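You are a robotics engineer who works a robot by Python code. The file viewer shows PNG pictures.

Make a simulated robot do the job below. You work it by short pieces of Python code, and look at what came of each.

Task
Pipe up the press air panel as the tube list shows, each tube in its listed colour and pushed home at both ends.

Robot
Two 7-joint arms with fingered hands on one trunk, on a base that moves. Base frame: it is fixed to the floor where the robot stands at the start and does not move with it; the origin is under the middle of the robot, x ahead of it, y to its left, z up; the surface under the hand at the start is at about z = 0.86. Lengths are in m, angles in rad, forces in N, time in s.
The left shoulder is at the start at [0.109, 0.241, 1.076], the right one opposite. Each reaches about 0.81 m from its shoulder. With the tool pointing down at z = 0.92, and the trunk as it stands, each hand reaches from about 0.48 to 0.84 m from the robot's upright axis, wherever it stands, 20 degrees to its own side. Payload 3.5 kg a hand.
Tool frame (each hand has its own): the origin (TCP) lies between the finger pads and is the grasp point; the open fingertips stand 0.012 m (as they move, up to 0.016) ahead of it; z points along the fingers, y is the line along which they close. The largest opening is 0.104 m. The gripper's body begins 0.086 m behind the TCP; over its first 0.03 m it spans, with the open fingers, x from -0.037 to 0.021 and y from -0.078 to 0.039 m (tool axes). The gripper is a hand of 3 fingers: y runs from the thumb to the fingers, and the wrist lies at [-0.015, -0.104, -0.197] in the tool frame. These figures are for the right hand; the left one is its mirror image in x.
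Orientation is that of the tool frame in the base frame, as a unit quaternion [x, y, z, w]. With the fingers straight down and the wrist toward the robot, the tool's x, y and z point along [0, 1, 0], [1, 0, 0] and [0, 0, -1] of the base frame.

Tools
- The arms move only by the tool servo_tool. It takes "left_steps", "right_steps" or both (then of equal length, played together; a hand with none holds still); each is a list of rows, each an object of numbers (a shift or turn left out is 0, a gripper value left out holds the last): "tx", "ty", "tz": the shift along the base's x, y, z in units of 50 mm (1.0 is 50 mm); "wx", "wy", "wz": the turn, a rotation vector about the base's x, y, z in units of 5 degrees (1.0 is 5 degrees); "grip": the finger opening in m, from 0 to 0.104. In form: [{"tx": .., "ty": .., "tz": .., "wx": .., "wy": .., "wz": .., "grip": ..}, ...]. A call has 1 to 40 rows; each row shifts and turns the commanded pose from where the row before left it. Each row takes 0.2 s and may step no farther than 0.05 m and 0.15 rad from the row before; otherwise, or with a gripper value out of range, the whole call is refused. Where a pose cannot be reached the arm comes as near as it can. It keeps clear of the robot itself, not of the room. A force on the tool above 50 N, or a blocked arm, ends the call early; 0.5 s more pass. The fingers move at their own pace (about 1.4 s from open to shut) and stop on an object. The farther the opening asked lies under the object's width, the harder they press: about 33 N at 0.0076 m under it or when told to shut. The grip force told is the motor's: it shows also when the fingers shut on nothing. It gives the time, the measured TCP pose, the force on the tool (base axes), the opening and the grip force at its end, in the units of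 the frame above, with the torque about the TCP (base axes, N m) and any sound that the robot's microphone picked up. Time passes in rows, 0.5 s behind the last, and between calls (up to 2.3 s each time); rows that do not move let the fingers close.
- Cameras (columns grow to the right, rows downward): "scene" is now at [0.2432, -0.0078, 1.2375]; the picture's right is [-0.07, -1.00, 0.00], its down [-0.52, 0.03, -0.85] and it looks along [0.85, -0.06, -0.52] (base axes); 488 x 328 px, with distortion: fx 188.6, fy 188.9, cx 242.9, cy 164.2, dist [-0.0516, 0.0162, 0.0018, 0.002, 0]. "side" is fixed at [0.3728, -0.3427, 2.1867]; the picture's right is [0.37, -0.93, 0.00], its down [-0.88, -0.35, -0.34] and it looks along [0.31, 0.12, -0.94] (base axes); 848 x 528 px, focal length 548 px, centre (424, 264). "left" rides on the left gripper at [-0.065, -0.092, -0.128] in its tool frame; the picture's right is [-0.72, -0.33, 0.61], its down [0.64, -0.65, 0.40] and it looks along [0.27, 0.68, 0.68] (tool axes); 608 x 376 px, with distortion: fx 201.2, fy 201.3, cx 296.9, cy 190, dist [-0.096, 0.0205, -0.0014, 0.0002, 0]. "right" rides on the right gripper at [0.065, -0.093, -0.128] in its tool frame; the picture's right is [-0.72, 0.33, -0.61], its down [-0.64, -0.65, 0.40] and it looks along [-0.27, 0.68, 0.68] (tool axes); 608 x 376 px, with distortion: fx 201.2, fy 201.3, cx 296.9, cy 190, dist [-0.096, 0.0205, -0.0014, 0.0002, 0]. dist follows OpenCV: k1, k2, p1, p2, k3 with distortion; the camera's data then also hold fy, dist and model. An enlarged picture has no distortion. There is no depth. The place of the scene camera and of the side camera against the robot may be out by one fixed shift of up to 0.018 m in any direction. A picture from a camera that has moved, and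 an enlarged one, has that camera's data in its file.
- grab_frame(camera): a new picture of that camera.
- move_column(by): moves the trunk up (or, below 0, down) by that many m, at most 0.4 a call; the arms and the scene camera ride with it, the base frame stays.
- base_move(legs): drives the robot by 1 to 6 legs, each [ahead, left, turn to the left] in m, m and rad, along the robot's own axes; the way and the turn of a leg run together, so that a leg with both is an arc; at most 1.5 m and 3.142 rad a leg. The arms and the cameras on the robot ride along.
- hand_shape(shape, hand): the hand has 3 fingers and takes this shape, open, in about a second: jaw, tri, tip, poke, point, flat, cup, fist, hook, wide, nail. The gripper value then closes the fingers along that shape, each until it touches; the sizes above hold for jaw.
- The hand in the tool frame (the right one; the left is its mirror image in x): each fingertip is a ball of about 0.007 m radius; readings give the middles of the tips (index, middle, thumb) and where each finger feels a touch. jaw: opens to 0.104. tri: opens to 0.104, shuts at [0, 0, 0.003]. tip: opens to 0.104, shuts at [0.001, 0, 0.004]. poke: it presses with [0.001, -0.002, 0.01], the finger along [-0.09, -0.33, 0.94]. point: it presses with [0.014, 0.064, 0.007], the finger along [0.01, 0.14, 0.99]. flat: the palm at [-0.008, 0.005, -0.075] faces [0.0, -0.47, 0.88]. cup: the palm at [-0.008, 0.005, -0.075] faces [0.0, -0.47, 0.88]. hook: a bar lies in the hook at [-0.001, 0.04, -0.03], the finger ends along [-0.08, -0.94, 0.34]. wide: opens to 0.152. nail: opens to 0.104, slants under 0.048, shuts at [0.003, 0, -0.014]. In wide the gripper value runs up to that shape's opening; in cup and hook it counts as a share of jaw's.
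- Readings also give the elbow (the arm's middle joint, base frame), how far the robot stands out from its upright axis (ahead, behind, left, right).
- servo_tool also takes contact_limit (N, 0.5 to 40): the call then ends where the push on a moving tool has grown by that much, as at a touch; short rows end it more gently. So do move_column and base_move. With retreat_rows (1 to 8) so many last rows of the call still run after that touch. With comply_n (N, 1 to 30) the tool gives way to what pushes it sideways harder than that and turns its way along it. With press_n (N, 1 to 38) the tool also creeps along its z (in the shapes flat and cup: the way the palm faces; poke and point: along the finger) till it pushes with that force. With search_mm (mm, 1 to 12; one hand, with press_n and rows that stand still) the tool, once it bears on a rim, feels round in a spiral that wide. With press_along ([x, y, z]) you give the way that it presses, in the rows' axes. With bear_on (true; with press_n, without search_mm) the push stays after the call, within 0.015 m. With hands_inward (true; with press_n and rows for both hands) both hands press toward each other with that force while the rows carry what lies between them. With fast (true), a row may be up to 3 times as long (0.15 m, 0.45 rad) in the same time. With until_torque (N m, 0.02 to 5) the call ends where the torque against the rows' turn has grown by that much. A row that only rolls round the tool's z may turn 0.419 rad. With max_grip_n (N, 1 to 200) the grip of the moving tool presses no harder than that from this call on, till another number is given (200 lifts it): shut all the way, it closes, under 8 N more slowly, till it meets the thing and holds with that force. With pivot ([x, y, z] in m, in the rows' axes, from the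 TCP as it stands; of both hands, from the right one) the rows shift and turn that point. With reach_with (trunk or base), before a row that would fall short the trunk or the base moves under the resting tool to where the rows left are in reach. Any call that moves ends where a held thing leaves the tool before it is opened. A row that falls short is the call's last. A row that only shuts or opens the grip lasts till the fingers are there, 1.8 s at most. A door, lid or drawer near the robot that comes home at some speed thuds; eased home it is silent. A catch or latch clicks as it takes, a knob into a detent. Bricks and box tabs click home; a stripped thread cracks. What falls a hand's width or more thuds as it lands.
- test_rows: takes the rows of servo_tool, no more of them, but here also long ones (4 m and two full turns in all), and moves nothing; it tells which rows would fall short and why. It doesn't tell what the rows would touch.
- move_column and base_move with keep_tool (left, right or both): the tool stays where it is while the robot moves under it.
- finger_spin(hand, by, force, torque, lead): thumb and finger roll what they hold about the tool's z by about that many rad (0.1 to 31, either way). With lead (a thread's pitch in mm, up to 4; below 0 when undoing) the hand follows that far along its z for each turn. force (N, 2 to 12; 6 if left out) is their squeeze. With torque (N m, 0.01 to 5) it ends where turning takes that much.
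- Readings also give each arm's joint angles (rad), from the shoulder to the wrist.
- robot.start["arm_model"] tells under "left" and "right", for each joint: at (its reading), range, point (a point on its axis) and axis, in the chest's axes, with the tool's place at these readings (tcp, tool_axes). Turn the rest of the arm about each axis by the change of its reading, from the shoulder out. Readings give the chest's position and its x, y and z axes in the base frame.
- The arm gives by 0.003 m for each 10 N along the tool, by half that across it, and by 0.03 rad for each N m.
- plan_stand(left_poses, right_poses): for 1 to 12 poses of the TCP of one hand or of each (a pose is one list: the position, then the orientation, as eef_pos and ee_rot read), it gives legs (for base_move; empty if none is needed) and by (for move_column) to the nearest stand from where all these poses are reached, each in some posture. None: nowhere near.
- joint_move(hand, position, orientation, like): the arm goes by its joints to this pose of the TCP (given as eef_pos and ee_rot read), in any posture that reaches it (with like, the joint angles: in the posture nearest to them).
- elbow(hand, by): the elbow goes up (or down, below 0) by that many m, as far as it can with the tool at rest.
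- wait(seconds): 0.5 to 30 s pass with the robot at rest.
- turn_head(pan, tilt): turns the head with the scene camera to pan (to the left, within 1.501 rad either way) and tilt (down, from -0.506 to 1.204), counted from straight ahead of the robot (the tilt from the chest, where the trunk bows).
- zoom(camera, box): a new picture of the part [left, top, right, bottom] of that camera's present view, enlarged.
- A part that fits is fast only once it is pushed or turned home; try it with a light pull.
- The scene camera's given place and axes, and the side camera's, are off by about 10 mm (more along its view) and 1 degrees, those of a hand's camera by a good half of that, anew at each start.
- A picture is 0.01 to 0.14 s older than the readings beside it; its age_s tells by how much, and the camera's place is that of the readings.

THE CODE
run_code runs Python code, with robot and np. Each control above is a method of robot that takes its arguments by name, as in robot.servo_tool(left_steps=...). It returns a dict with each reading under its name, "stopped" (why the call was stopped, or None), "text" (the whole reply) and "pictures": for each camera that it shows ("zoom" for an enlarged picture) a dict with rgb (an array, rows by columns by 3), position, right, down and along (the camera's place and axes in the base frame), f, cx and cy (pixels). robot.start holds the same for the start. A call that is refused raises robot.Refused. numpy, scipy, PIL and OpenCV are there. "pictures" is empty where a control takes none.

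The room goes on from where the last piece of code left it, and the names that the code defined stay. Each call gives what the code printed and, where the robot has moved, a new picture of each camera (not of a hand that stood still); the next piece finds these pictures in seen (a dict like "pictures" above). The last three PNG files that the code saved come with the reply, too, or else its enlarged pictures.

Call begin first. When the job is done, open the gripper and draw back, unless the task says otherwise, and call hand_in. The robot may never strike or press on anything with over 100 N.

Request:
begin()

```text
The code runs in /workdir/runs/start0.
time: 0.0
left_eef_pos: [0.5057, 0.0819, 1.304]
left_ee_rot: [0.708, 0.706, 0.0, 0.0]
left_ft_force: [0.4, -0.2, 0.1]
left_moment: [0.0, -0.01, 0.0]
left_gripper_width: 0.1035
left_grip_force: 0.2
left_shape: jaw
left_fingertips: [[-0.0062, 0.0581, 0.0032], [0.011, 0.0592, 0.0041], [-0.0002, -0.0592, 0.0023]]
left_joint angles: [2.59, 0.171, -1.148, 1.014, 1.435, -2.011, 0.838]
left_elbow: [0.3172, 0.2663, 1.2934]
right_eef_pos: [0.3939, -0.2607, 1.3497]
right_ee_rot: [0.708, 0.707, 0.001, 0.0]
right_ft_force: [0.3, 0.2, 0.5]
right_moment: [-0.03, 0.01, -0.01]
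right_gripper_width: 0.1034
right_grip_force: 0.0
right_shape: jaw
right_fingertips: [[0.0063, 0.0575, 0.0019], [-0.0108, 0.0593, 0.004], [-0.0001, -0.0592, 0.0018]]
right_joint angles: [0.204, 2.56, 0.974, 1.239, 2.244, -1.773, 0.506]
right_elbow: [0.1393, -0.3862, 1.3401]
trunk travel left (down, up): [-0.175, 0.579]
robot x, y, heading: [0.0016, 0.0013, 0.007]
stands out: [0.581, 0.24, 0.343, 0.463]
chest position: [0.0893, 0.0008, 1.0808]
chest axes: [[0.9685, 0.0, -0.2489], [0.0, 1.0, 0.0], [0.2489, 0.0, 0.9685]]
head pan, tilt: [-0.066, 0.548]
at 0 s; pictures: scene, right, left, side
```

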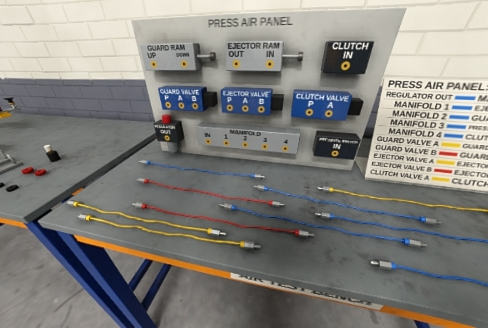

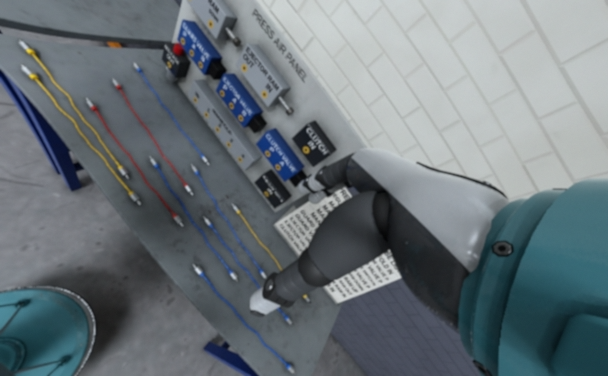

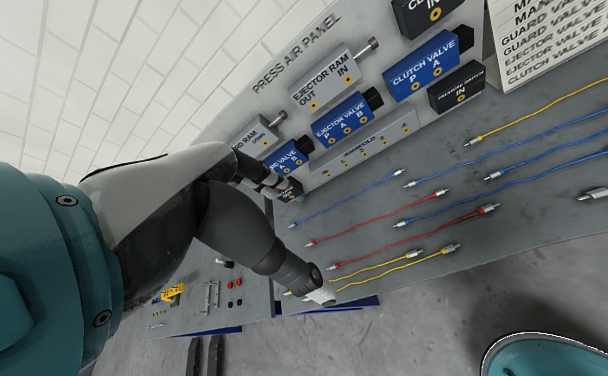

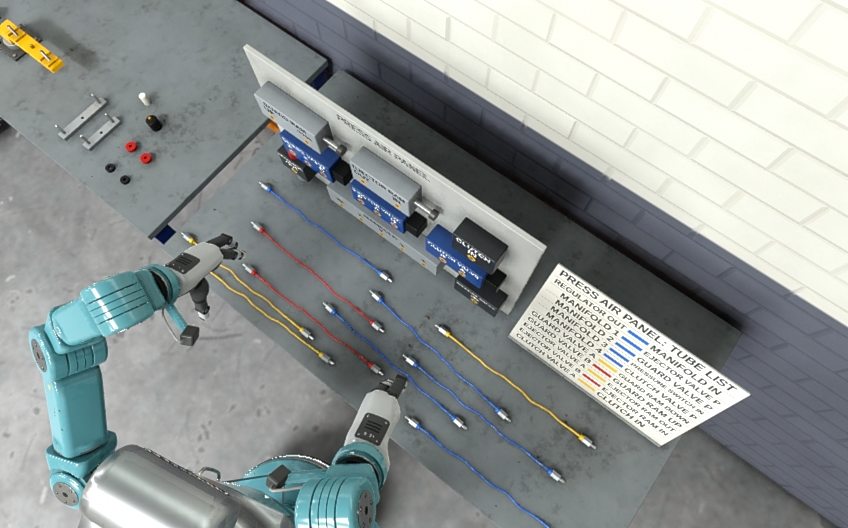

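```python
from PIL import Image
import json
def sv(p,name):
    Image.fromarray(np.asarray(p['rgb']).astype(np.uint8)).save(name)
print(robot.start.keys())
for k,v in robot.start['pictures'].items():
    print(k,{a:(b if a!='rgb' else b.shape) for a,b in v.items()})
print(robot.start['arm_model'])
r=robot.zoom(camera='side',box=[500,250,760,450]); sv(r['pictures']['zoom'],'a.png'); print(r['text'])
r=robot.zoom(camera='scene',box=[130,0,410,190]); sv(r['pictures']['zoom'],'b.png')
print({a:(b if a!='rgb' else b.shape) for a,b in r['pictures']['zoom'].items()})
r=robot.zoom(camera='scene',box=[50,140,488,328]); sv(r['pictures']['zoom'],'c.png')
```

```text
dict_keys(['stopped', 'text', 'time', 'left_eef_pos', 'left_ee_rot', 'left_ft_force', 'left_moment', 'left_gripper_width', 'left_grip_force', 'left_shape', 'left_fingertips', 'left_joint angles', 'left_elbow', 'right_eef_pos', 'right_ee_rot', 'right_ft_force', 'right_moment', 'right_gripper_width', 'right_grip_force', 'right_shape', 'right_fingertips', 'right_joint angles', 'right_elbow', 'trunk travel left (down, up)', 'robot x, y, heading', 'stands out', 'chest position', 'chest axes', 'head pan, tilt', 'pictures', 'arm_model'])
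scene {'position': array([ 0.2432, -0.0078,  1.2375]), 'right': array([-0.0666, -0.9978,  0.    ]), 'down': array([-0.5199,  0.0347, -0.8535]), 'along': array([ 0.8516, -0.0568, -0.5211]), 'f': 188.6, 'cx': 242.9, 'cy': 164.2, 'fy': 188.9, 'dist': array([-0.0516,  0.0162,  0.0018,  0.002 ,  0.    ]), 'model': 'radial', 'age_s': 0.104, 'rgb': (328, 488, 3)}
right {'position': array([ 0.2993, -0.1962,  1.4784]), 'right': array([ 0.326 , -0.7205,  0.612 ]), 'down': array([-0.6536, -0.6395, -0.4047]), 'along': array([ 0.6831, -0.2681, -0.6794]), 'f': 201.2, 'cx': 296.9, 'cy': 190.0, 'fy': 201.3, 'dist': array([-0.096 ,  0.0205, -0.0014,  0.0002,  0.    ]), 'model': 'radial', 'age_s': 0.09, 'rgb': (376, 608, 3)}
left {'position': array([0.4124, 0.0153, 1.4321]), 'right': array([-0.3264, -0.719 , -0.6136]), 'down': array([-0.653 ,  0.6408, -0.4035]), 'along': array([ 0.6834,  0.269 , -0.6787]), 'f': 201.2, 'cx': 296.9, 'cy': 190.0, 'fy': 201.3, 'dist': array([-0.096 ,  0.0205, -0.0014,  0.0002,  0.    ]), 'model': 'radial', 'age_s': 0.093, 'rgb': (376, 608, 3)}
side {'position': array([ 0.3728, -0.3427,  2.1867]), 'right': array([ 0.3693, -0.9293,  0.    ]), 'down': array([-0.8753, -0.3479, -0.3359]), 'along': array([ 0.3121,  0.124 , -0.9419]), 'f': 548.5, 'cx': 424.0, 'cy': 264.0, 'age_s': 0.118, 'rgb': (528, 848, 3)}
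{'left': {'at': [2.59077, 0.17122, -1.1486, 1.01369, 1.43484, -2.0101, 0.83828], 'range': [[-1.15192, 2.96706], [-0.40143, 2.56563], [-2.56563, 2.56563], [0.03491, 2.51327], [-2.86234, 2.86234], [-2.00713, 2.00713], [-3.00197, 3.00197]], 'point': [[0.02, 0.1735, 0.0], [0.02, 0.2405, 0.0], [0.0667, 0.2559, 0.076], [0.1679, 0.2661, 0.2632], [0.1886, 0.2239, 0.3442], [0.1972, 0.0966, 0.484], [0.2401, 0.0966, 0.4496]], 'axis': [[0.0, -1.0, 0.0], [-0.8521, 0.0, 0.5235], [-0.5158, -0.1703, -0.8396], [0.8138, -0.4038, -0.418], [-0.0454, 0.6729, -0.7384], [-0.4637, -0.6689, -0.581], [-0.7815, -0.0001, 0.6239]], 'slides': [False, False, False, False, False, False, False], 'tcp': [0.3474, 0.0815, 0.3189], 'tool_axes': [[-0.0002, 1.0, 0.0], [0.9686, 0.0002, 0.2487], [0.2487, 0.0, -0.9686]]}, 'right': {'at': [0.20473, 2.56005, 0.97389, 1.23849, 2.24397, -1.77325, 0.50545], 'range': [[-1.15192, 2.96706], [-0.40143, 2.56563], [-2.56563, 2.56563], [0.03491, 2.51327], [-2.86234, 2.86234], [-2.00713, 2.00713], [-3.00197, 3.00197]], 'point': [[0.02, -0.1735, 0.0], [0.02, -0.2405, 0.0], [0.0046, -0.2902, 0.074], [-0.0181, -0.3864, 0.2628], [0.0067, -0.3655, 0.3507], [0.0781, -0.2758, 0.5012], [0.1211, -0.2758, 0.4669]], 'axis': [[0.0, -1.0, 0.0], [-0.9791, 0.0, -0.2033], [-0.1698, -0.5494, 0.8181], [-0.8726, 0.4697, 0.1342], [0.3775, 0.4741, 0.7955], [0.3017, -0.8751, 0.3783], [0.7817, -0.0001, -0.6236]], 'slides': [False, False, False, False, False, False, False], 'tcp': [0.2284, -0.2607, 0.3362], 'tool_axes': [[0.0002, 1.0, 0.0002], [0.9685, -0.0003, 0.249], [0.249, 0.0001, -0.9685]]}}
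2.64 times; it has an f, cx and cy of its own
{'position': array([ 0.2432, -0.0078,  1.2375]), 'right': array([-0.0666, -0.9978,  0.    ]), 'down': array([-0.5199,  0.0347, -0.8535]), 'along': array([ 0.8516, -0.0568, -0.5211]), 'f': 311.6, 'cx': 198.6, 'cy': 284.1, 'age_s': 0.104, 'rgb': (327, 488, 3)}
at 0 s; pictures: a.png, b.png, c.png
```

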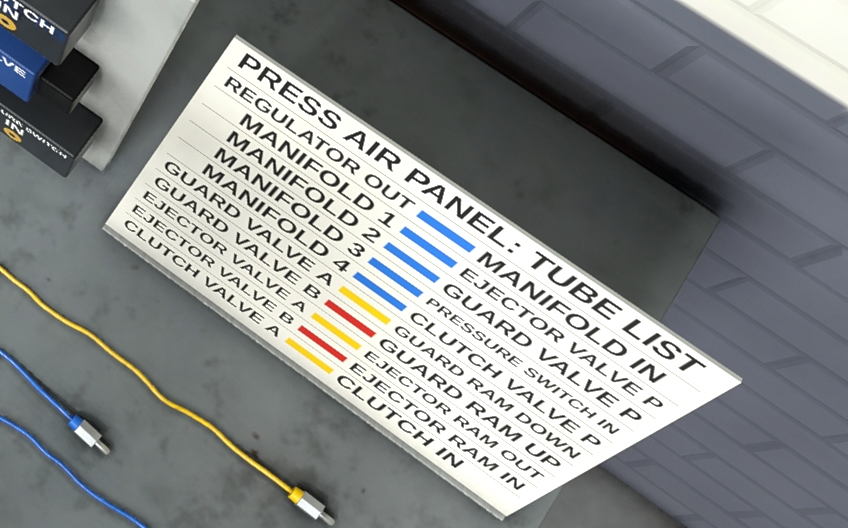

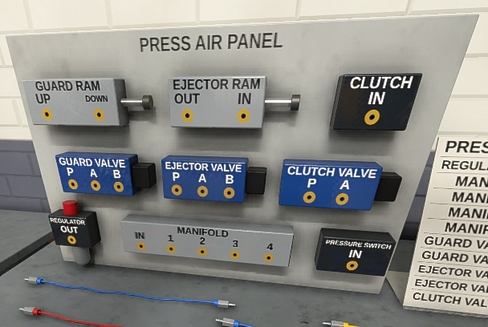

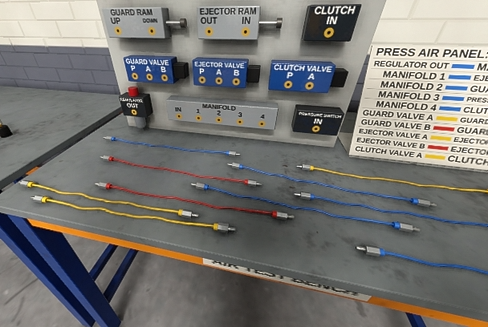

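```python
r=robot.zoom(camera='side',box=[170,160,450,380]); sv(r['pictures']['zoom'],'a.png'); 
r=robot.zoom(camera='side',box=[350,270,490,357]); sv(r['pictures']['zoom'],'b.png'); 
r=robot.turn_head(pan=-0.75,tilt=0.45); print(r['text'])
r=robot.zoom(camera='scene',box=[160,60,400,230]); sv(r['pictures']['zoom'],'c.png')
```

```text
time: 1.5
left_eef_pos: [0.5057, 0.0819, 1.304]
left_ee_rot: [0.708, 0.706, 0.0, 0.0]
left_ft_force: [-0.4, 0.3, 0.1]
left_moment: [0.0, 0.02, 0.02]
left_gripper_width: 0.1035
left_grip_force: 0.1
left_shape: jaw
left_fingertips: [[-0.0062, 0.0581, 0.0032], [0.011, 0.0592, 0.0041], [-0.0002, -0.0592, 0.0023]]
left_joint angles: [2.59, 0.171, -1.148, 1.014, 1.435, -2.011, 0.838]
left_elbow: [0.3172, 0.2663, 1.2934]
right_eef_pos: [0.3939, -0.2607, 1.3497]
right_ee_rot: [0.708, 0.707, 0.001, 0.0]
right_ft_force: [-0.6, 0.3, 0.6]
right_moment: [-0.02, 0.01, -0.02]
right_gripper_width: 0.1034
right_grip_force: 0.1
right_shape: jaw
right_fingertips: [[0.0063, 0.0575, 0.0019], [-0.0108, 0.0593, 0.004], [-0.0001, -0.0592, 0.0018]]
right_joint angles: [0.204, 2.56, 0.974, 1.239, 2.244, -1.773, 0.506]
right_elbow: [0.1393, -0.3862, 1.3401]
trunk travel left (down, up): [-0.175, 0.579]
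robot x, y, heading: [0.0016, 0.0013, 0.007]
stands out: [0.581, 0.24, 0.343, 0.463]
chest position: [0.0893, 0.0008, 1.0808]
chest axes: [[0.9685, 0.0, -0.2489], [0.0, 1.0, 0.0], [0.2489, 0.0, 0.9685]]
head pan, tilt: [-0.75, 0.45]
at 1 s; pictures: scene, side, a.png, b.png, c.png
```

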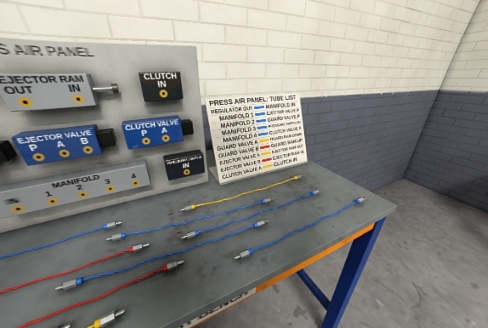

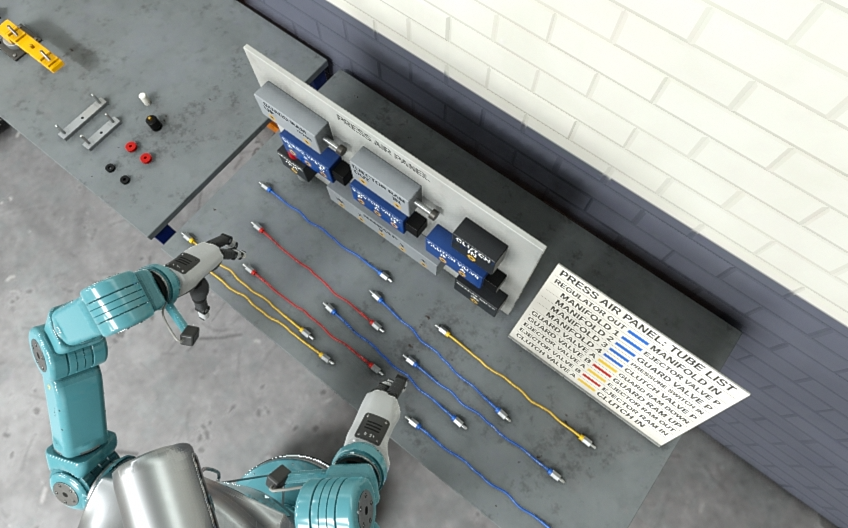

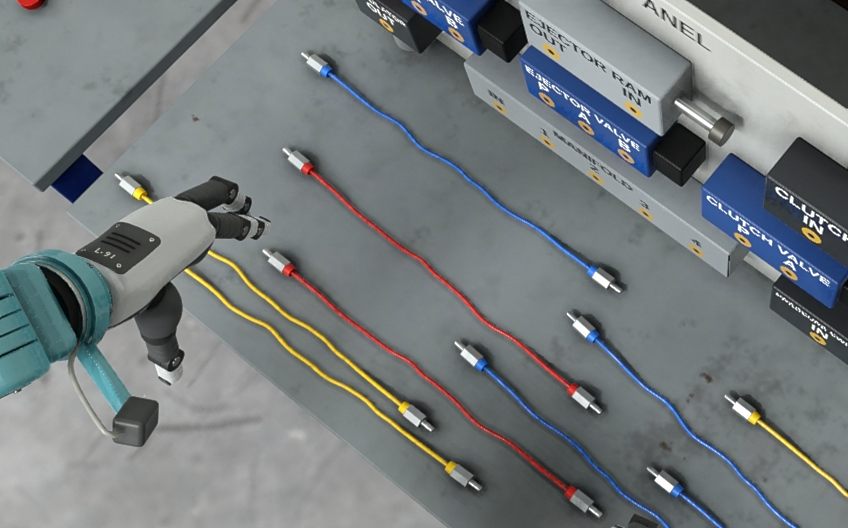

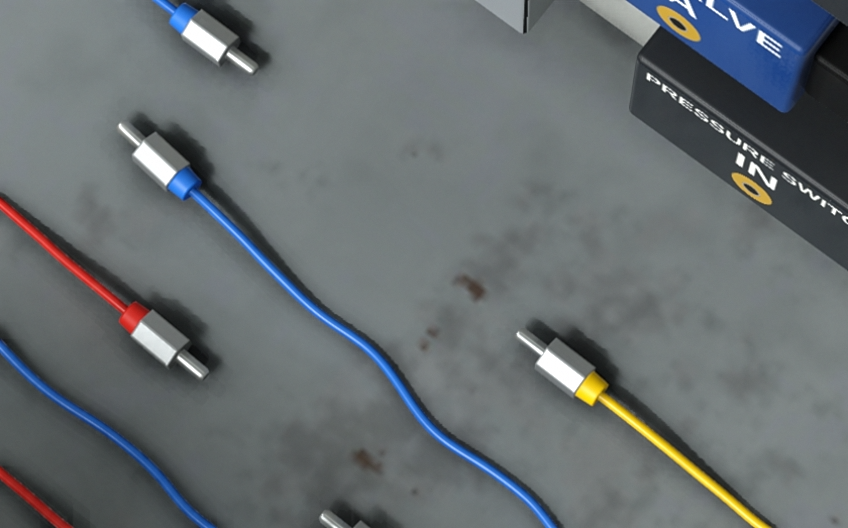

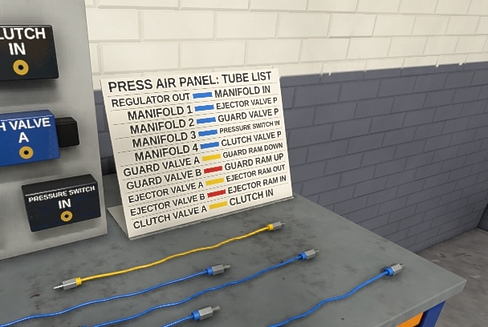

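```python
import cv2
from scipy.spatial.transform import Rotation as Rot
np.set_printoptions(precision=4,suppress=True,linewidth=160)
def K(p): return np.array([[p['f'],0,p['cx']],[0,p.get('fy',p['f']),p['cy']],[0,0,1.]])
def CR(p): return np.array([p['right'],p['down'],p['along']]).T
def ray(p,u,v):
    d=p.get('dist',None)
    if d is not None:
        xy=cv2.undistortPointsIter(np.array([[[u,v]]],float),K(p),np.array(d,float),None,None,(3,100,1e-9))[0,0]
    else: xy=np.array([(u-p['cx'])/p['f'],(v-p['cy'])/p.get('fy',p['f'])])
    r=CR(p)@np.array([xy[0],xy[1],1.]); return np.array(p['position'],float),r/np.linalg.norm(r)
def proj(p,X):
    X=np.atleast_2d(np.array(X,float)); c=(X-np.array(p['position']))@CR(p)
    d=p.get('dist',None); d=np.zeros(5) if d is None else np.array(d,float)
    uv,_=cv2.projectPoints(c,np.zeros(3),np.zeros(3),K(p),d)
    return uv[:,0,:].squeeze()
def onz(p,u,v,z):
    o,r=ray(p,u,v); return o+r*(z-o[2])/r[2]
def onplane(p,u,v,P0,n):
    o,r=ray(p,u,v); return o+r*((np.array(P0)-o)@n)/(r@n)
def tri(obs):
    A=np.zeros((3,3));b=np.zeros(3);R=[]
    for p,u,v in obs:
        o,r=ray(p,u,v);M=np.eye(3)-np.outer(r,r);A+=M;b+=M@o;R.append((o,M))
    X=np.linalg.solve(A,b); return X,np.array([np.linalg.norm(M@(X-o)) for o,M in R])
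S0=robot.start['pictures']
sd=S0['side'];sc=S0['scene']
print('tube ends via side, z=.867')
ends={'b1':[(263,185),(387,277)],'r1':[(255,226),(379,327)],'r2':[(248,268),(378,371)],'y1':[(188,238),(308,335)],'y2':[(None),(328,360)],'b2':[(374,295),(505,416)],'b3':[(328,307),(461,424)],'b4':[(408,360),(557,476)],'y3':[(440,329),(588,442)],'b5':[(411,422),None]}
for k,v in ends.items():
    P=[onz(sd,*q,0.867) if q else None for q in v]
    print(k,P, np.linalg.norm(P[0]-P[1]) if P[0] is not None and P[1] is not None else None)
print(tri([(sd,263,185),(sc,145,162),(S0['left'],293,225)]))
print(tri([(sd,387,277),(sc,259,175),(S0['left'],398,172)]))
print(tri([(sd,379,327),(sc,277,204),(S0['left'],442,193)]))
print(tri([(sd,328,360),(sc,249,245),(S0['left'],451,247)]))
print('ports')
print(tri([(sd,473,256),(sc,345,66),(S0['left'],436,15)]))
print(tri([(sd,474,300),(sc,335,152),(S0['left'],461,98)]))
print(tri([(sd,398,203),(sc,270,64),(S0['left'],346,82)]))
print(tri([(sd,297,172),(sc,168,137),(S0['left'],290,196)]))
print('panel top',tri([(sd,245,47),(sc,131,20)]),tri([(sd,545,249),(sc,406,8)]))
```

```text
tube ends via side, z=.867
b1 [array([0.8599, 0.3173, 0.867 ]), array([ 0.743 , -0.0948,  0.867 ])] 0.4283629272841049
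r1 [array([0.7448, 0.2814, 0.867 ]), array([ 0.6168, -0.127 ,  0.867 ])] 0.42796910627009355
r2 [array([0.6344, 0.2438, 0.867 ]), array([ 0.5174, -0.1671,  0.867 ])] 0.4271719363842296
y1 [array([0.6503, 0.4274, 0.867 ]), array([0.5344, 0.0263, 0.867 ])] 0.4175025748473069
y2 [None, array([ 0.4971, -0.045 ,  0.867 ])] None
b2 [array([ 0.6873, -0.0831,  0.867 ]), array([ 0.531 , -0.4825,  0.867 ])] 0.42892893700530754
b3 [array([0.6166, 0.0108, 0.867 ]), array([ 0.4765, -0.3937,  0.867 ])] 0.4280839210977971
b4 [array([ 0.5682, -0.2237,  0.867 ]), array([ 0.4508, -0.6331,  0.867 ])] 0.4258316217698509
y3 [array([ 0.6674, -0.2679,  0.867 ]), array([ 0.5467, -0.6777,  0.867 ])] 0.4272261254326252
b5 [array([ 0.4379, -0.2845,  0.867 ]), None] None
(array([0.8472, 0.3087, 0.8877]), array([0.0052, 0.0043, 0.0076]))
(array([ 0.7417, -0.0892,  0.884 ]), array([0.0091, 0.0064, 0.0129]))
(array([ 0.6188, -0.1228,  0.8723]), array([0.0057, 0.0051, 0.009 ]))
(array([ 0.5033, -0.0405,  0.8652]), array([0.0071, 0.0024, 0.005 ]))
ports
(array([ 0.7511, -0.2885,  1.1965]), array([0.0055, 0.0147, 0.0184]))
(array([ 0.7423, -0.3176,  0.9605]), array([0.0049, 0.0128, 0.0168]))
(array([ 0.7993, -0.1082,  1.1973]), array([0.0086, 0.0135, 0.0193]))
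(array([0.8854, 0.22  , 0.9667]), array([0.0143, 0.0037, 0.0132]))
panel top (array([0.9473, 0.2716, 1.3204]), array([0.0086, 0.0086])) (array([ 0.7558, -0.4105,  1.3273]), array([0.0025, 0.0025]))
at 1 s; pictures: none, as the robot has not moved
```

```python
import time
t0=time.time()
r=robot.turn_head(pan=0.0,tilt=0.0)
r=robot.hand_shape(shape='tip',hand='left'); print(r['left_fingertips'],r['left_gripper_width'])
r=robot.hand_shape(shape='nail',hand='right'); print(r['right_fingertips'],r['right_gripper_width'])
for g in (0.04,0.026,0.014):
    r=robot.servo_tool(left_steps=[{'grip':g}],right_steps=[{'grip':g}]); print(g,r['left_fingertips'],r['left_gripper_width'],r['right_fingertips'],r['right_gripper_width'], list(r['pictures']))
r=robot.zoom(camera='left',box=[200,130,400,330]); sv(r['pictures']['zoom'],'a.png')
r=robot.zoom(camera='right',box=[200,130,400,330]); sv(r['pictures']['zoom'],'b.png')
r=robot.zoom(camera='scene',box=[100,0,280,150]); sv(r['pictures']['zoom'],'c.png')
print(time.time()-t0)
```

```text
[[0.0001, 0.0583, 0.0023], [0.0086, -0.0037, -0.0427], [-0.0002, -0.0592, 0.0023]] 0.0981
[[0.0003, 0.0581, 0.0015], [-0.0085, -0.0021, -0.0461], [-0.0001, -0.0592, 0.0018]] 0.0982
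0.04 [[-0.001, 0.0267, 0.0034], [0.0091, -0.0035, -0.0473], [-0.0001, -0.0292, 0.0029]] 0.0392 [[0.0014, 0.0268, -0.0146], [-0.0087, -0.0045, -0.0467], [0.0009, -0.0293, -0.0146]] 0.0407 []
0.026 [[0.0, 0.0203, 0.0042], [0.0091, -0.0035, -0.0473], [0.0003, -0.0209, 0.003]] 0.025 [[0.0021, 0.018, -0.0143], [-0.0089, -0.0044, -0.0477], [0.0021, -0.0195, -0.0162]] 0.0252 []
0.014 [[-0.0003, 0.0123, 0.0026], [0.0086, -0.0038, -0.0484], [0.0002, -0.0122, 0.0016]] 0.0134 [[0.0036, 0.0142, -0.0132], [-0.0093, -0.0042, -0.0465], [0.0024, -0.0143, -0.0146]] 0.0139 []
7.391650438308716
at 9 s; pictures: scene, right, left, side, a.png, b.png, c.png
```

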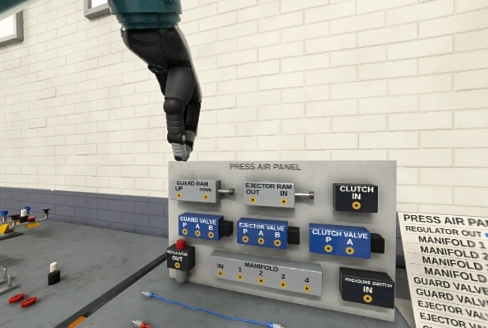

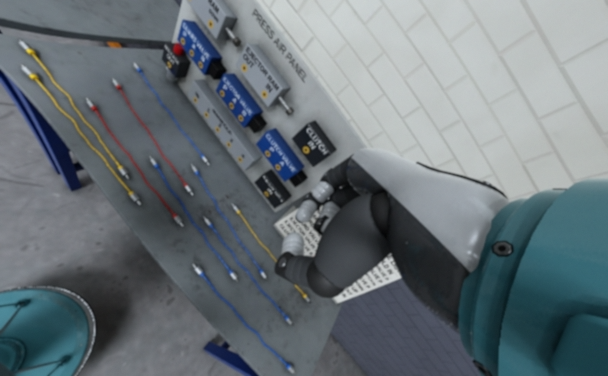

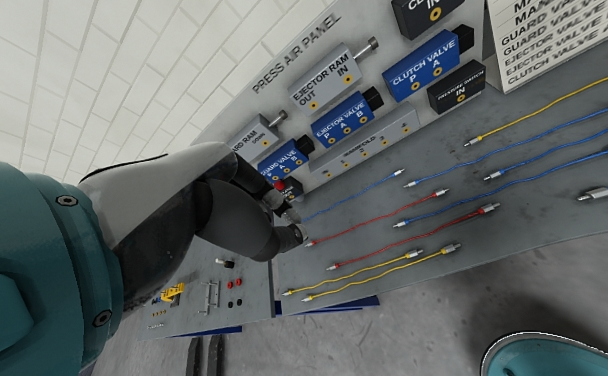

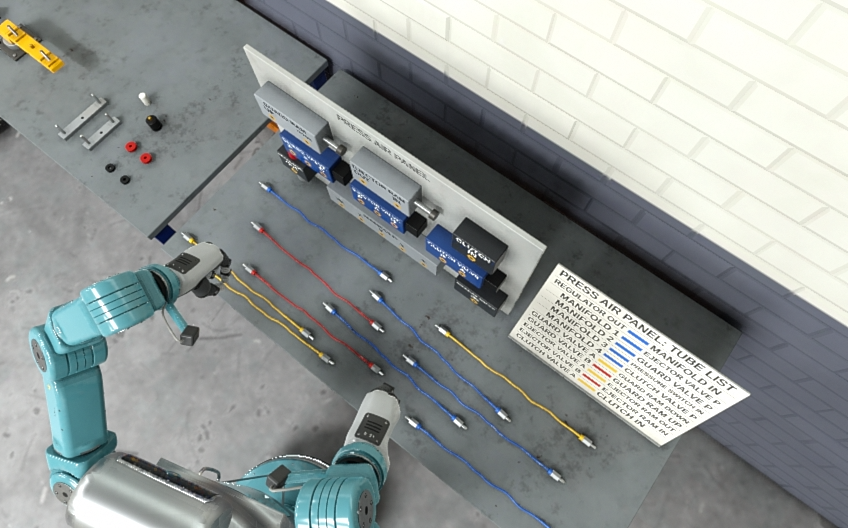

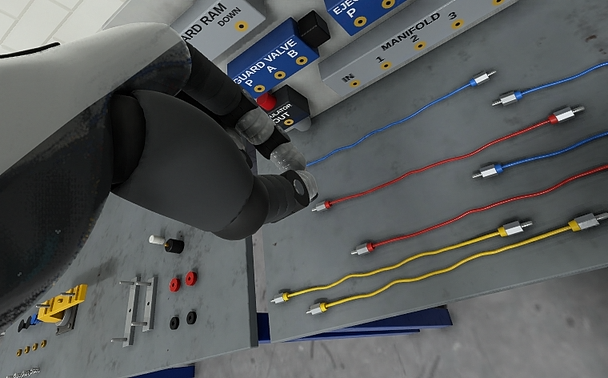

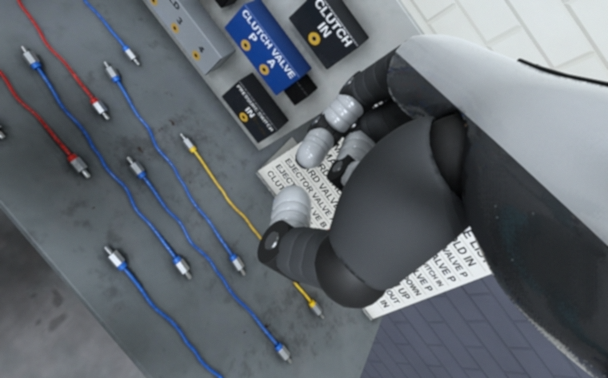

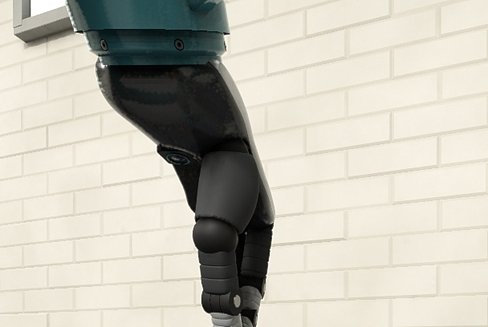

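```python
ST={}
def upd(r):
    for k,v in r.items():
        if k not in('pictures','text'): ST[k]=v
    return r
def pose(h): return np.array(ST[h+'_eef_pos'],float),Rot.from_quat(ST[h+'_ee_rot']).as_matrix()
def brief(r,h=None):
    s=''
    for hh in ([h] if h else ['left','right']):
        s+=f"{hh[0]}: p={r[hh+'_eef_pos']} F={r[hh+'_ft_force']} w={r[hh+'_gripper_width']} gf={r[hh+'_grip_force']} q={r[hh+'_joint angles']}\n"
    known=('time','left_','right_','trunk travel','robot x','stands out','chest ','head pan')
    ex=[l for l in r['text'].split('\n') if l and (not l.startswith(known) or 'touch' in l or 'feel' in l)]
    print(s+f"  t={r['time']} stopped={r['stopped']} {ex}")
r=upd(robot.move_column(by=0.12)); print(r['text'])
r=upd(robot.base_move(legs=[[0.0,0.15,0.0],[0,0,-0.281]])); print(r['text'])
r=upd(robot.turn_head(pan=0.0,tilt=0.45))
```

```text
time: 11.4
left_eef_pos: [0.5066, 0.0813, 1.4222]
left_ee_rot: [0.707, 0.707, -0.001, -0.001]
left_ft_force: [0.1, 0.3, -0.9]
left_moment: [0.02, -0.01, 0.0]
left_gripper_width: 0.0142
left_grip_force: 0.0
left_shape: tip
left_fingertips: [[-0.0012, 0.0137, 0.0043], [0.009, -0.0043, -0.0469], [-0.0002, -0.0148, 0.0028]]
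left_joint angles: [2.398, 0.047, -0.988, 0.773, 1.164, -2.007, 0.649]
left_elbow: [0.2895, 0.2312, 1.3999]
right_eef_pos: [0.395, -0.2606, 1.4685]
right_ee_rot: [0.706, 0.708, -0.001, -0.002]
right_ft_force: [-0.6, -0.6, -0.1]
right_moment: [-0.01, 0.01, -0.01]
right_gripper_width: 0.0134
right_grip_force: 0.1
right_shape: nail
right_fingertips: [[0.0036, 0.0142, -0.0132], [-0.0093, -0.0042, -0.0465], [0.0024, -0.0143, -0.0146]]
right_joint angles: [-0.117, 2.566, 1.189, 1.126, 2.07, -1.824, 0.504]
right_elbow: [0.1471, -0.3822, 1.4524]
trunk travel left (down, up): [-0.295, 0.459]
robot x, y, heading: [0.0017, 0.0013, 0.007]
stands out: [0.549, 0.24, 0.309, 0.456]
chest position: [0.0484, -0.0, 1.1996]
chest axes: [[0.9911, 0.0, -0.1334], [0.0, 1.0, 0.0002], [0.1334, -0.0001, 0.9911]]
head pan, tilt: [0.0, 0.0]
time: 13.8
left_eef_pos: [0.5085, 0.0884, 1.4234]
left_ee_rot: [0.799, 0.601, -0.001, -0.001]
left_ft_force: [-0.2, 0.4, -0.8]
left_moment: [-0.01, -0.02, 0.02]
left_gripper_width: 0.0142
left_grip_force: 0.1
left_shape: tip
left_fingertips: [[-0.0012, 0.0137, 0.0043], [0.009, -0.0043, -0.0469], [-0.0002, -0.0148, 0.0028]]
left_joint angles: [2.398, 0.049, -0.988, 0.777, 1.166, -2.009, 0.651]
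left_elbow: [0.3416, 0.2901, 1.4031]
right_eef_pos: [0.3074, -0.2082, 1.4696]
right_ee_rot: [0.799, 0.601, -0.001, 0.0]
right_ft_force: [0.0, -0.3, 0.1]
right_moment: [-0.01, 0.02, -0.02]
right_gripper_width: 0.0134
right_grip_force: 0.0
right_shape: nail
right_fingertips: [[0.0036, 0.0142, -0.0132], [-0.0093, -0.0042, -0.0465], [0.0024, -0.0143, -0.0146]]
right_joint angles: [-0.115, 2.567, 1.189, 1.124, 2.07, -1.824, 0.504]
right_elbow: [0.0303, -0.2576, 1.4531]
trunk travel left (down, up): [-0.293, 0.461]
robot x, y, heading: [0.0015, 0.1445, -0.277]
stands out: [0.548, 0.24, 0.31, 0.454]
chest position: [0.0467, 0.1377, 1.1986]
chest axes: [[0.9522, -0.2752, -0.1328], [0.2776, 0.9607, -0.0005], [0.1277, -0.0364, 0.9911]]
head pan, tilt: [0.0, 0.0]
at 15 s; pictures: scene, right, left, side
```

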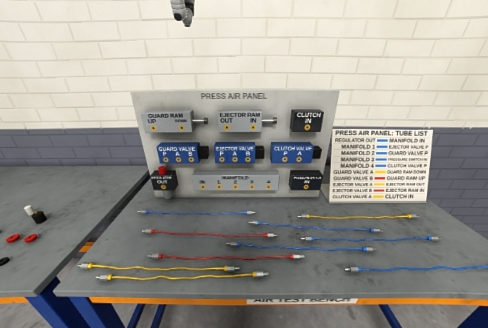

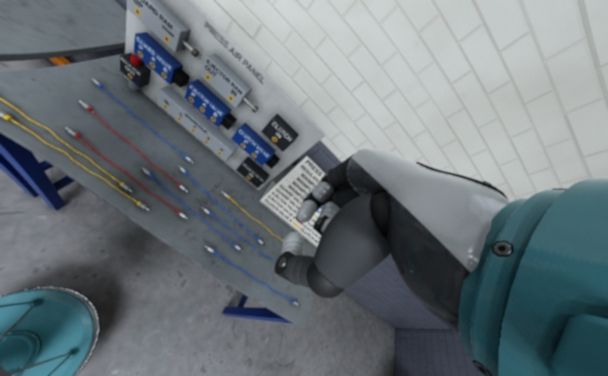

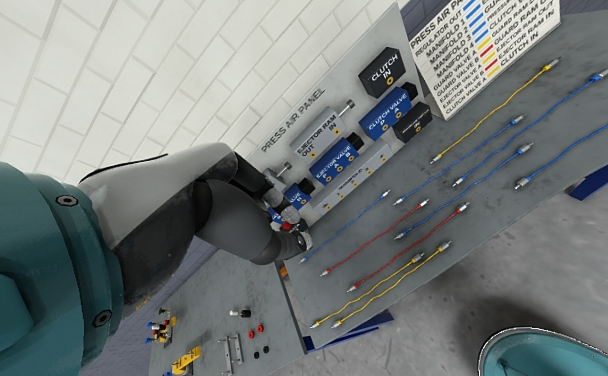

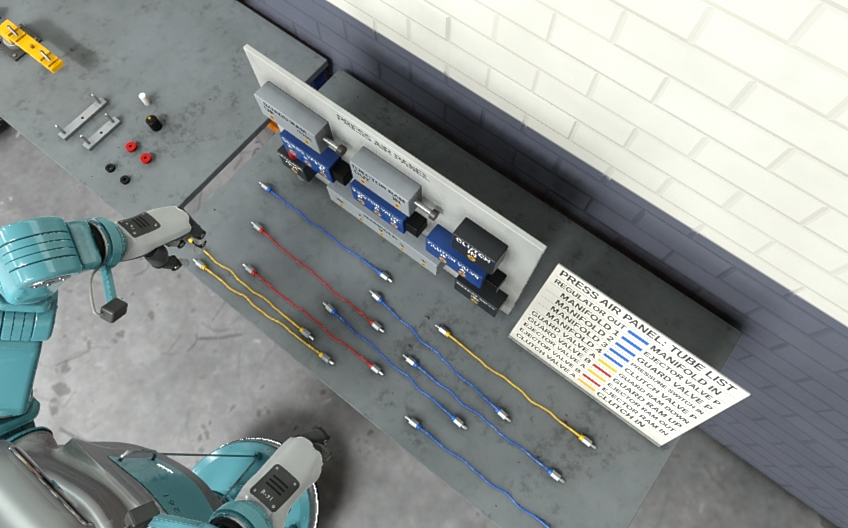

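```python
from scipy.optimize import least_squares
AM=robot.start['arm_model']
th=-0.275
N=np.array([np.cos(th),np.sin(th),0]);L=np.array([-np.sin(th),np.cos(th),0]);U=np.array([0,0,1.])
TB=np.array([N,L,U]).T
def W(n,l,z): return TB@np.array([n,l,z])
def T(p): return TB.T@np.array(p)
def rodr(a,t):
    Kx=np.array([[0,-a[2],a[1]],[a[2],0,-a[0]],[-a[1],a[0],0]]);return np.eye(3)+np.sin(t)*Kx+(1-np.cos(t))*Kx@Kx
def chest(): return np.array(ST['chest position'],float),np.array(ST['chest axes'],float).T
def fk(h,q,ch=None,full=False):
    m=AM[h];R=np.eye(3);t=np.zeros(3);pts=[];axs=[]
    for i in range(7):
        a=np.array(m['axis'][i]);a=a/np.linalg.norm(a);p=np.array(m['point'][i])
        pts.append(R@p+t);axs.append(R@a)
        Ri=rodr(a,q[i]-m['at'][i]);t=R@(p-Ri@p)+t;R=R@Ri
    cp,cR=ch if ch is not None else chest()
    P=cp+cR@(R@np.array(m['tcp'])+t);RR=cR@R@np.array(m['tool_axes']).T
    if full: return P,RR,np.array([cp+cR@x for x in pts]),np.array([cR@x for x in axs])
    return P,RR
def ik(h,p,R,q0,ch=None,w=0.002):
    rg=np.array(AM[h]['range']);q0=np.clip(np.array(q0,float),rg[:,0]+.03,rg[:,1]-.03)
    def f(q):
        P,RR=fk(h,q,ch);return np.r_[P-p,0.3*Rot.from_matrix(RR@R.T).as_rotvec(),w*(q-q0)]
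    def J(q):
        P,RR,pts,axs=fk(h,q,ch,True);return np.vstack([np.cross(axs,P-pts).T,0.3*axs.T,w*np.eye(7)])
    s=least_squares(f,q0,jac=J,bounds=(rg[:,0]+.02,rg[:,1]-.02),max_nfev=60)
    return s.x,np.linalg.norm(s.fun[:6])
for h in('left','right'):
    print(fk(h,ST[h+'_joint angles'])[0],ST[h+'_eef_pos'])
def Rplug(h,d,a=40,roll=0):
    # tool frame holding a plug whose tip points along d; fingers tilted a deg toward the tip
    d=np.array(d,float);d/=np.linalg.norm(d);u=U-d*(U@d);u/=np.linalg.norm(u);u=rodr(d,np.radians(roll))@u
    a=np.radians(a);z=d*np.sin(a)-u*np.cos(a);s=-1 if h=='right' else 1
    x=s*(d*np.cos(a)+u*np.sin(a));return np.array([x,np.cross(z,x),z]).T
print(TB.T@Rplug('right',N),TB.T@Rplug('right',-L),TB.T@Rplug('left',L))
print('robot',T([0.0015,0.1445,0]))
seed={'right':[0.6,0.5,0,1.4,0,0,0],'left':[0.6,0.5,0,1.4,0,0,0]}
for h in('right','left'):
    P,RR,pts,axs=fk(h,seed[h],full=True);print(h,T(P),[T(x) for x in pts[[1,3,5]]]);print(TB.T@RR)
for k,v in ends.items():
    print(k,[T(onz(sd,*q,0.867)) if q else None for q in v])
```

```text
[0.5087 0.088  1.422 ] [0.5089, 0.0877, 1.4233]
[ 0.3066 -0.2093  1.4692] [0.3067, -0.211, 1.4686]
[[-0.766  -0.      0.6428]
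 [-0.      1.     -0.    ]
 [-0.6428  0.     -0.766 ]] [[-0.      1.      0.    ]
 [ 0.766  -0.     -0.6428]
 [-0.6428  0.     -0.766 ]] [[-0.      1.     -0.    ]
 [ 0.766  -0.      0.6428]
 [ 0.6428  0.     -0.766 ]]
robot [-0.0378  0.1395  0.    ]
right [ 0.6599 -0.3024  1.0665] [array([ 0.0257, -0.096 ,  1.1959]), array([ 0.1695, -0.2415,  0.9724]), array([ 0.4397, -0.2795,  1.0345])]
[[ 0.2218  0.3825  0.897 ]
 [ 0.8761  0.3257 -0.3555]
 [-0.4281  0.8646 -0.2629]]
left [0.6659 0.5829 1.0664] [array([0.029 , 0.385 , 1.1959]), array([0.1747, 0.5287, 0.9724]), array([0.4454, 0.5631, 1.0345])]
[[-0.2099  0.3781  0.9017]
 [ 0.879  -0.3309  0.3434]
 [ 0.4282  0.8645 -0.263 ]]
b1 [array([0.7414, 0.5389, 0.867 ]), array([0.7408, 0.1105, 0.867 ])]
r1 [array([0.6404, 0.4731, 0.867 ]), array([0.6281, 0.0453, 0.867 ])]
r2 [array([0.5444, 0.4069, 0.867 ]), array([ 0.5433, -0.0203,  0.867 ])]
y1 [array([0.5098, 0.5879, 0.867 ]), array([0.5072, 0.1704, 0.867 ])]
y2 [None, array([0.4907, 0.0917, 0.867 ])]
b2 [array([0.684 , 0.1067, 0.867 ]), array([ 0.6421, -0.3202,  0.867 ])]
b3 [array([0.5905, 0.1778, 0.867 ]), array([ 0.5655, -0.2495,  0.867 ])]
b4 [array([ 0.6076, -0.061 ,  0.867 ]), array([ 0.6058, -0.4869,  0.867 ])]
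y3 [array([ 0.7151, -0.0766,  0.867 ]), array([ 0.7102, -0.5038,  0.867 ])]
b5 [array([ 0.4987, -0.1549,  0.867 ]), None]
at 15 s; pictures: none, as the robot has not moved
```

```python
def best_ik(h,p,R,ch=None,seeds=None):
    out=[]
    for s in seeds or ([0.6,0.5,0,1.4,0,0,0],[0.6,0.8,0,1.4,1.5,-0.7,0],[0.6,0.8,0,1.4,-1.5,0.7,0],[0.6,0.8,0,1.4,1.5,-0.7,-2],[0.6,0.8,0,1.4,-1.5,0.7,2],[0.6,0.8,0,1.4,0,-1,2],[0.6,0.8,0,1.4,0,-1,-2]):
        q,e=ik(h,p,R,s,ch);out.append((e,q))
    return out
cp,cR=chest()
ch=(cp+0.12*N,cR)
for nm,p,R in [('ins low',W(.79,.15,.96),Rplug('right',N)),('ins top',W(.79,.15,1.19),Rplug('right',N)),('pick',W(.74,.11,.87),Rplug('right',-L)),('pick',W(.55,-.02,.87),Rplug('right',-L)),('pick',W(.6,-.3,.87),Rplug('right',-L)),('pickL',W(.6,.1,.87),Rplug('right',L))]:
    print(nm)
    for e,q in best_ik('right',p,R,ch): 
        if e<0.003: print('  ',round(e,4),q.round(2),T(fk('right',q,ch,True)[2][3]).round(2))
```

```text
ins low
   0.0001 [ 1.18 -0.1  -0.44  0.84  0.76 -1.03 -1.47] [ 0.42 -0.05  1.07]
   0.0001 [ 1.28  0.03 -0.82  0.84  1.06 -0.89 -1.34] [ 0.43 -0.09  1.09]
   0.0001 [ 1.18 -0.11 -0.42  0.84 -2.4   1.04  1.66] [ 0.42 -0.05  1.07]
   0.0 [ 1.21 -0.06 -0.57  0.84  0.87 -0.99 -1.42] [ 0.42 -0.07  1.08]
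   0.0 [ 1.26  0.   -0.73  0.84 -2.14  0.93  1.78] [ 0.43 -0.08  1.08]
   0.0 [ 1.14 -0.29 -0.    0.84  0.41 -1.14 -1.66] [ 0.41 -0.01  1.07]
ins top
   0.0001 [ 1.68 -0.21 -0.2   0.63  0.66 -1.35 -1.39] [ 0.44 -0.03  1.22]
   0.0001 [ 1.75 -0.07 -0.7   0.64  1.12 -1.22 -1.28] [ 0.44 -0.06  1.23]
   0.0001 [ 1.72 -0.12 -0.51  0.63 -2.19  1.27  1.83] [ 0.44 -0.05  1.22]
   0.0001 [ 1.72 -0.1  -0.56  0.63  0.99 -1.26 -1.3 ] [ 0.44 -0.05  1.23]
   0.0001 [ 1.75 -0.07 -0.68  0.63 -2.03  1.22  1.86] [ 0.44 -0.06  1.23]
   0.0001 [ 1.68 -0.3   0.09  0.63  0.38 -1.4  -1.48] [ 0.44 -0.01  1.22]
pick
pick
   0.0 [ 0.25 -0.32 -0.41  1.87 -1.02 -1.51 -0.11] [0.2  0.01 0.92]
   0.0001 [ 0.65  0.2  -0.95  1.87 -0.42 -1.99  0.42] [ 0.31 -0.13  0.94]
   0.0 [ 0.22 -0.38 -0.37  1.87 -1.07 -1.45 -0.15] [0.2  0.03 0.92]
   0.0001 [ 0.38 -0.09 -0.6   1.87 -0.82 -1.74  0.06] [ 0.24 -0.05  0.91]
   0.0001 [ 0.65  0.2  -0.95  1.87 -0.42 -1.99  0.42] [ 0.31 -0.13  0.94]
   0.0001 [ 0.25 -0.3  -0.42  1.87 -1.01 -1.52 -0.1 ] [0.21 0.01 0.92]
pick
   0.0 [ 0.36  0.43 -0.07  1.84 -0.19 -1.38 -0.15] [ 0.24 -0.22  0.93]
   0.0 [ 0.49  0.81 -0.48  1.84  0.03 -1.42  0.28] [ 0.24 -0.31  1.  ]
   0.0001 [ 0.38  0.13  0.18  1.84 -0.34 -1.3  -0.47] [ 0.25 -0.14  0.91]
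   0.0001 [ 0.4   0.02  0.27  1.84 -0.39 -1.25 -0.59] [ 0.25 -0.11  0.91]
   0.0 [ 0.67  0.96 -0.78  1.84  0.14 -1.4   0.48] [ 0.26 -0.33  1.04]
   0.0 [ 0.47 -0.15  0.43  1.84 -0.46 -1.17 -0.78] [ 0.27 -0.06  0.92]
pickL
at 15 s; pictures: none, as the robot has not moved
```

```python
r=upd(robot.move_column(by=0.07))
r=upd(robot.base_move(legs=[[0.14,0.0,0.0]])); print(r['text'][-420:])
print(T(ST['chest position']))
for h,l in(('right',-0.02),('left',0.36)):
    p=W(0.62,l,1.17);R=Rplug(h,N)
    sg=1 if h=='right' else -1
    for s in ([1.0,0.4,-0.6,1.5,1.0,-1.0,-1.3],[1.0,0.4,0.6,1.5,-1.0,-1.0,1.3],[1.0,0.4,-0.6,1.5,1.0,-1.0,1.3],[1.0,0.4,-0.6,1.5,1.0,1.0,1.3]):
        q,e=ik(h,p,R,s);print(h,q.round(2),round(e,4),T(fk(h,q,None,True)[2][3]).round(2))
```

```text
, -0.0143, -0.0146]]
right_joint angles: [-0.372, 2.559, 1.529, 1.073, 1.824, -1.95, 0.532]
right_elbow: [0.1912, -0.3036, 1.5078]
trunk travel left (down, up): [-0.364, 0.39]
robot x, y, heading: [0.1365, 0.1123, -0.283]
stands out: [0.547, 0.24, 0.303, 0.446]
chest position: [0.1636, 0.1021, 1.269]
chest axes: [[0.9574, -0.2771, -0.0816], [0.278, 0.9606, 0.0], [0.0784, -0.0227, 0.9967]]
head pan, tilt: [0.0, 0.449]
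[0.1297 0.1427 1.269 ]
right [ 1.03  0.67 -0.49  1.99  1.24 -1.41 -0.89] 0.0 [ 0.36 -0.28  1.15]
right [ 2.52 -0.38  2.55  2.02 -1.31 -1.42  2.98] 0.0507 [ 0.35 -0.    1.47]
right [ 1.17  0.82 -0.71  2.    1.34 -1.23 -0.84] 0.0001 [ 0.35 -0.31  1.18]
right [ 1.32  0.91 -0.93  1.99 -1.73  1.09  2.34] 0.0001 [ 0.34 -0.32  1.22]
left [ 0.96  0.82 -0.39  1.97  1.38 -1.39 -1.01] 0.0 [0.33 0.59 1.15]
left [ 2.57 -0.32  2.55  2.04 -1.36 -1.33  2.98] 0.0227 [0.35 0.3  1.48]
left [ 1.03  0.92 -0.52  1.97  1.44 -1.27 -0.99] 0.0001 [0.33 0.61 1.17]
left [ 1.31  1.09 -0.92  1.97 -1.56  1.03  2.16] 0.0001 [0.31 0.64 1.23]
at 19 s; pictures: scene, right, left, side
```

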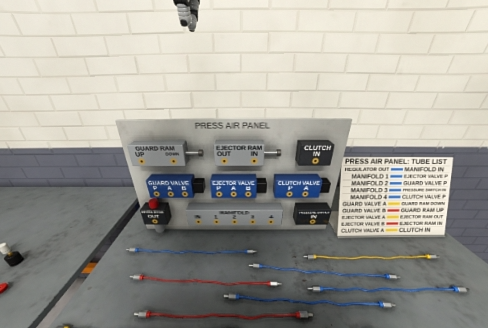

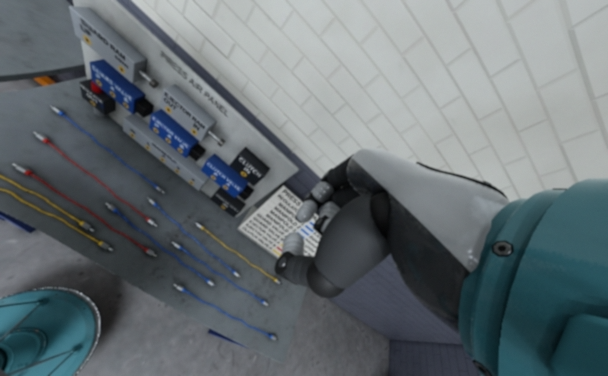

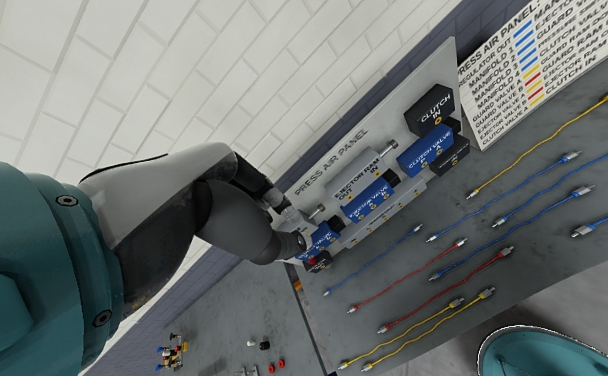

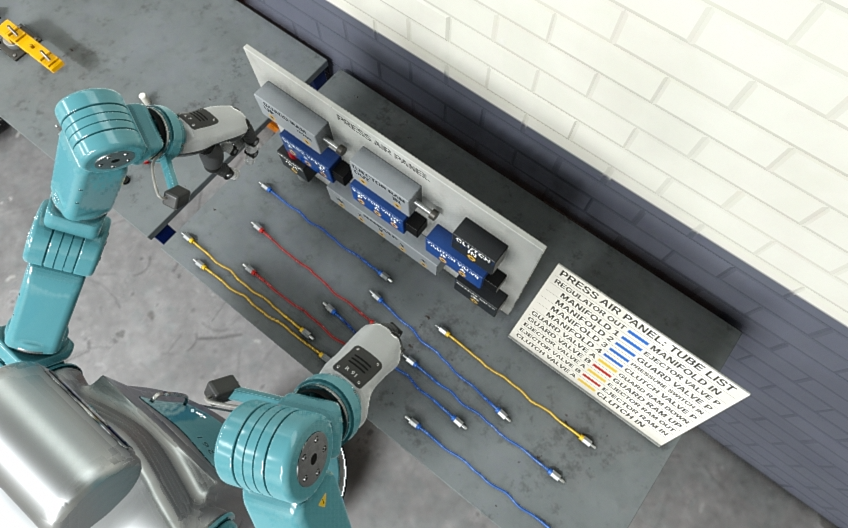

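```python
def jpath(h,q1):
    q0=np.array(ST[h+'_joint angles']);P=np.array([T(fk(h,q0+(q1-q0)*s)[0]) for s in np.linspace(0,1,21)]);return P
def jmove(h,p,R,like):
    q,e=ik(h,p,R,like);P=jpath(h,q);print('path n max',P[:,0].max().round(3),'z min',P[:,2].min().round(3),'err',round(e,4))
    assert P[:,0].max()<0.76 and P[:,2].min()>0.93
    r=upd(robot.joint_move(hand=h,position=list(map(float,p)),orientation=list(map(float,Rot.from_matrix(R).as_quat())),like=list(map(float,q))));brief(r,h);return r
QH=[1.03,0.67,-0.49,1.99,1.24,-1.41,-0.89]
jmove('right',W(0.60,-0.02,1.17),Rplug('right',N),QH)
jmove('left',W(0.60,0.36,1.17),Rplug('left',N),QH)
```

```text
path n max 0.605 z min 1.148 err 0.0
r: p=[0.5725, -0.1817, 1.1703] F=[0.7, 0.5, 0.7] w=0.0134 gf=0.0 q=[1.183, 0.89, -0.759, 2.086, 1.351, -1.19, -0.773]
  t=22.5 stopped=None []
path n max 0.681 z min 1.17 err 0.0
l: p=[0.6755, 0.1836, 1.17] F=[0.0, 0.0, 0.6] w=0.0142 gf=0.0 q=[1.023, 0.997, -0.543, 2.061, 1.477, -1.223, -0.944]
  t=25.6 stopped=None []
at 26 s; pictures: scene, right, left, side
```

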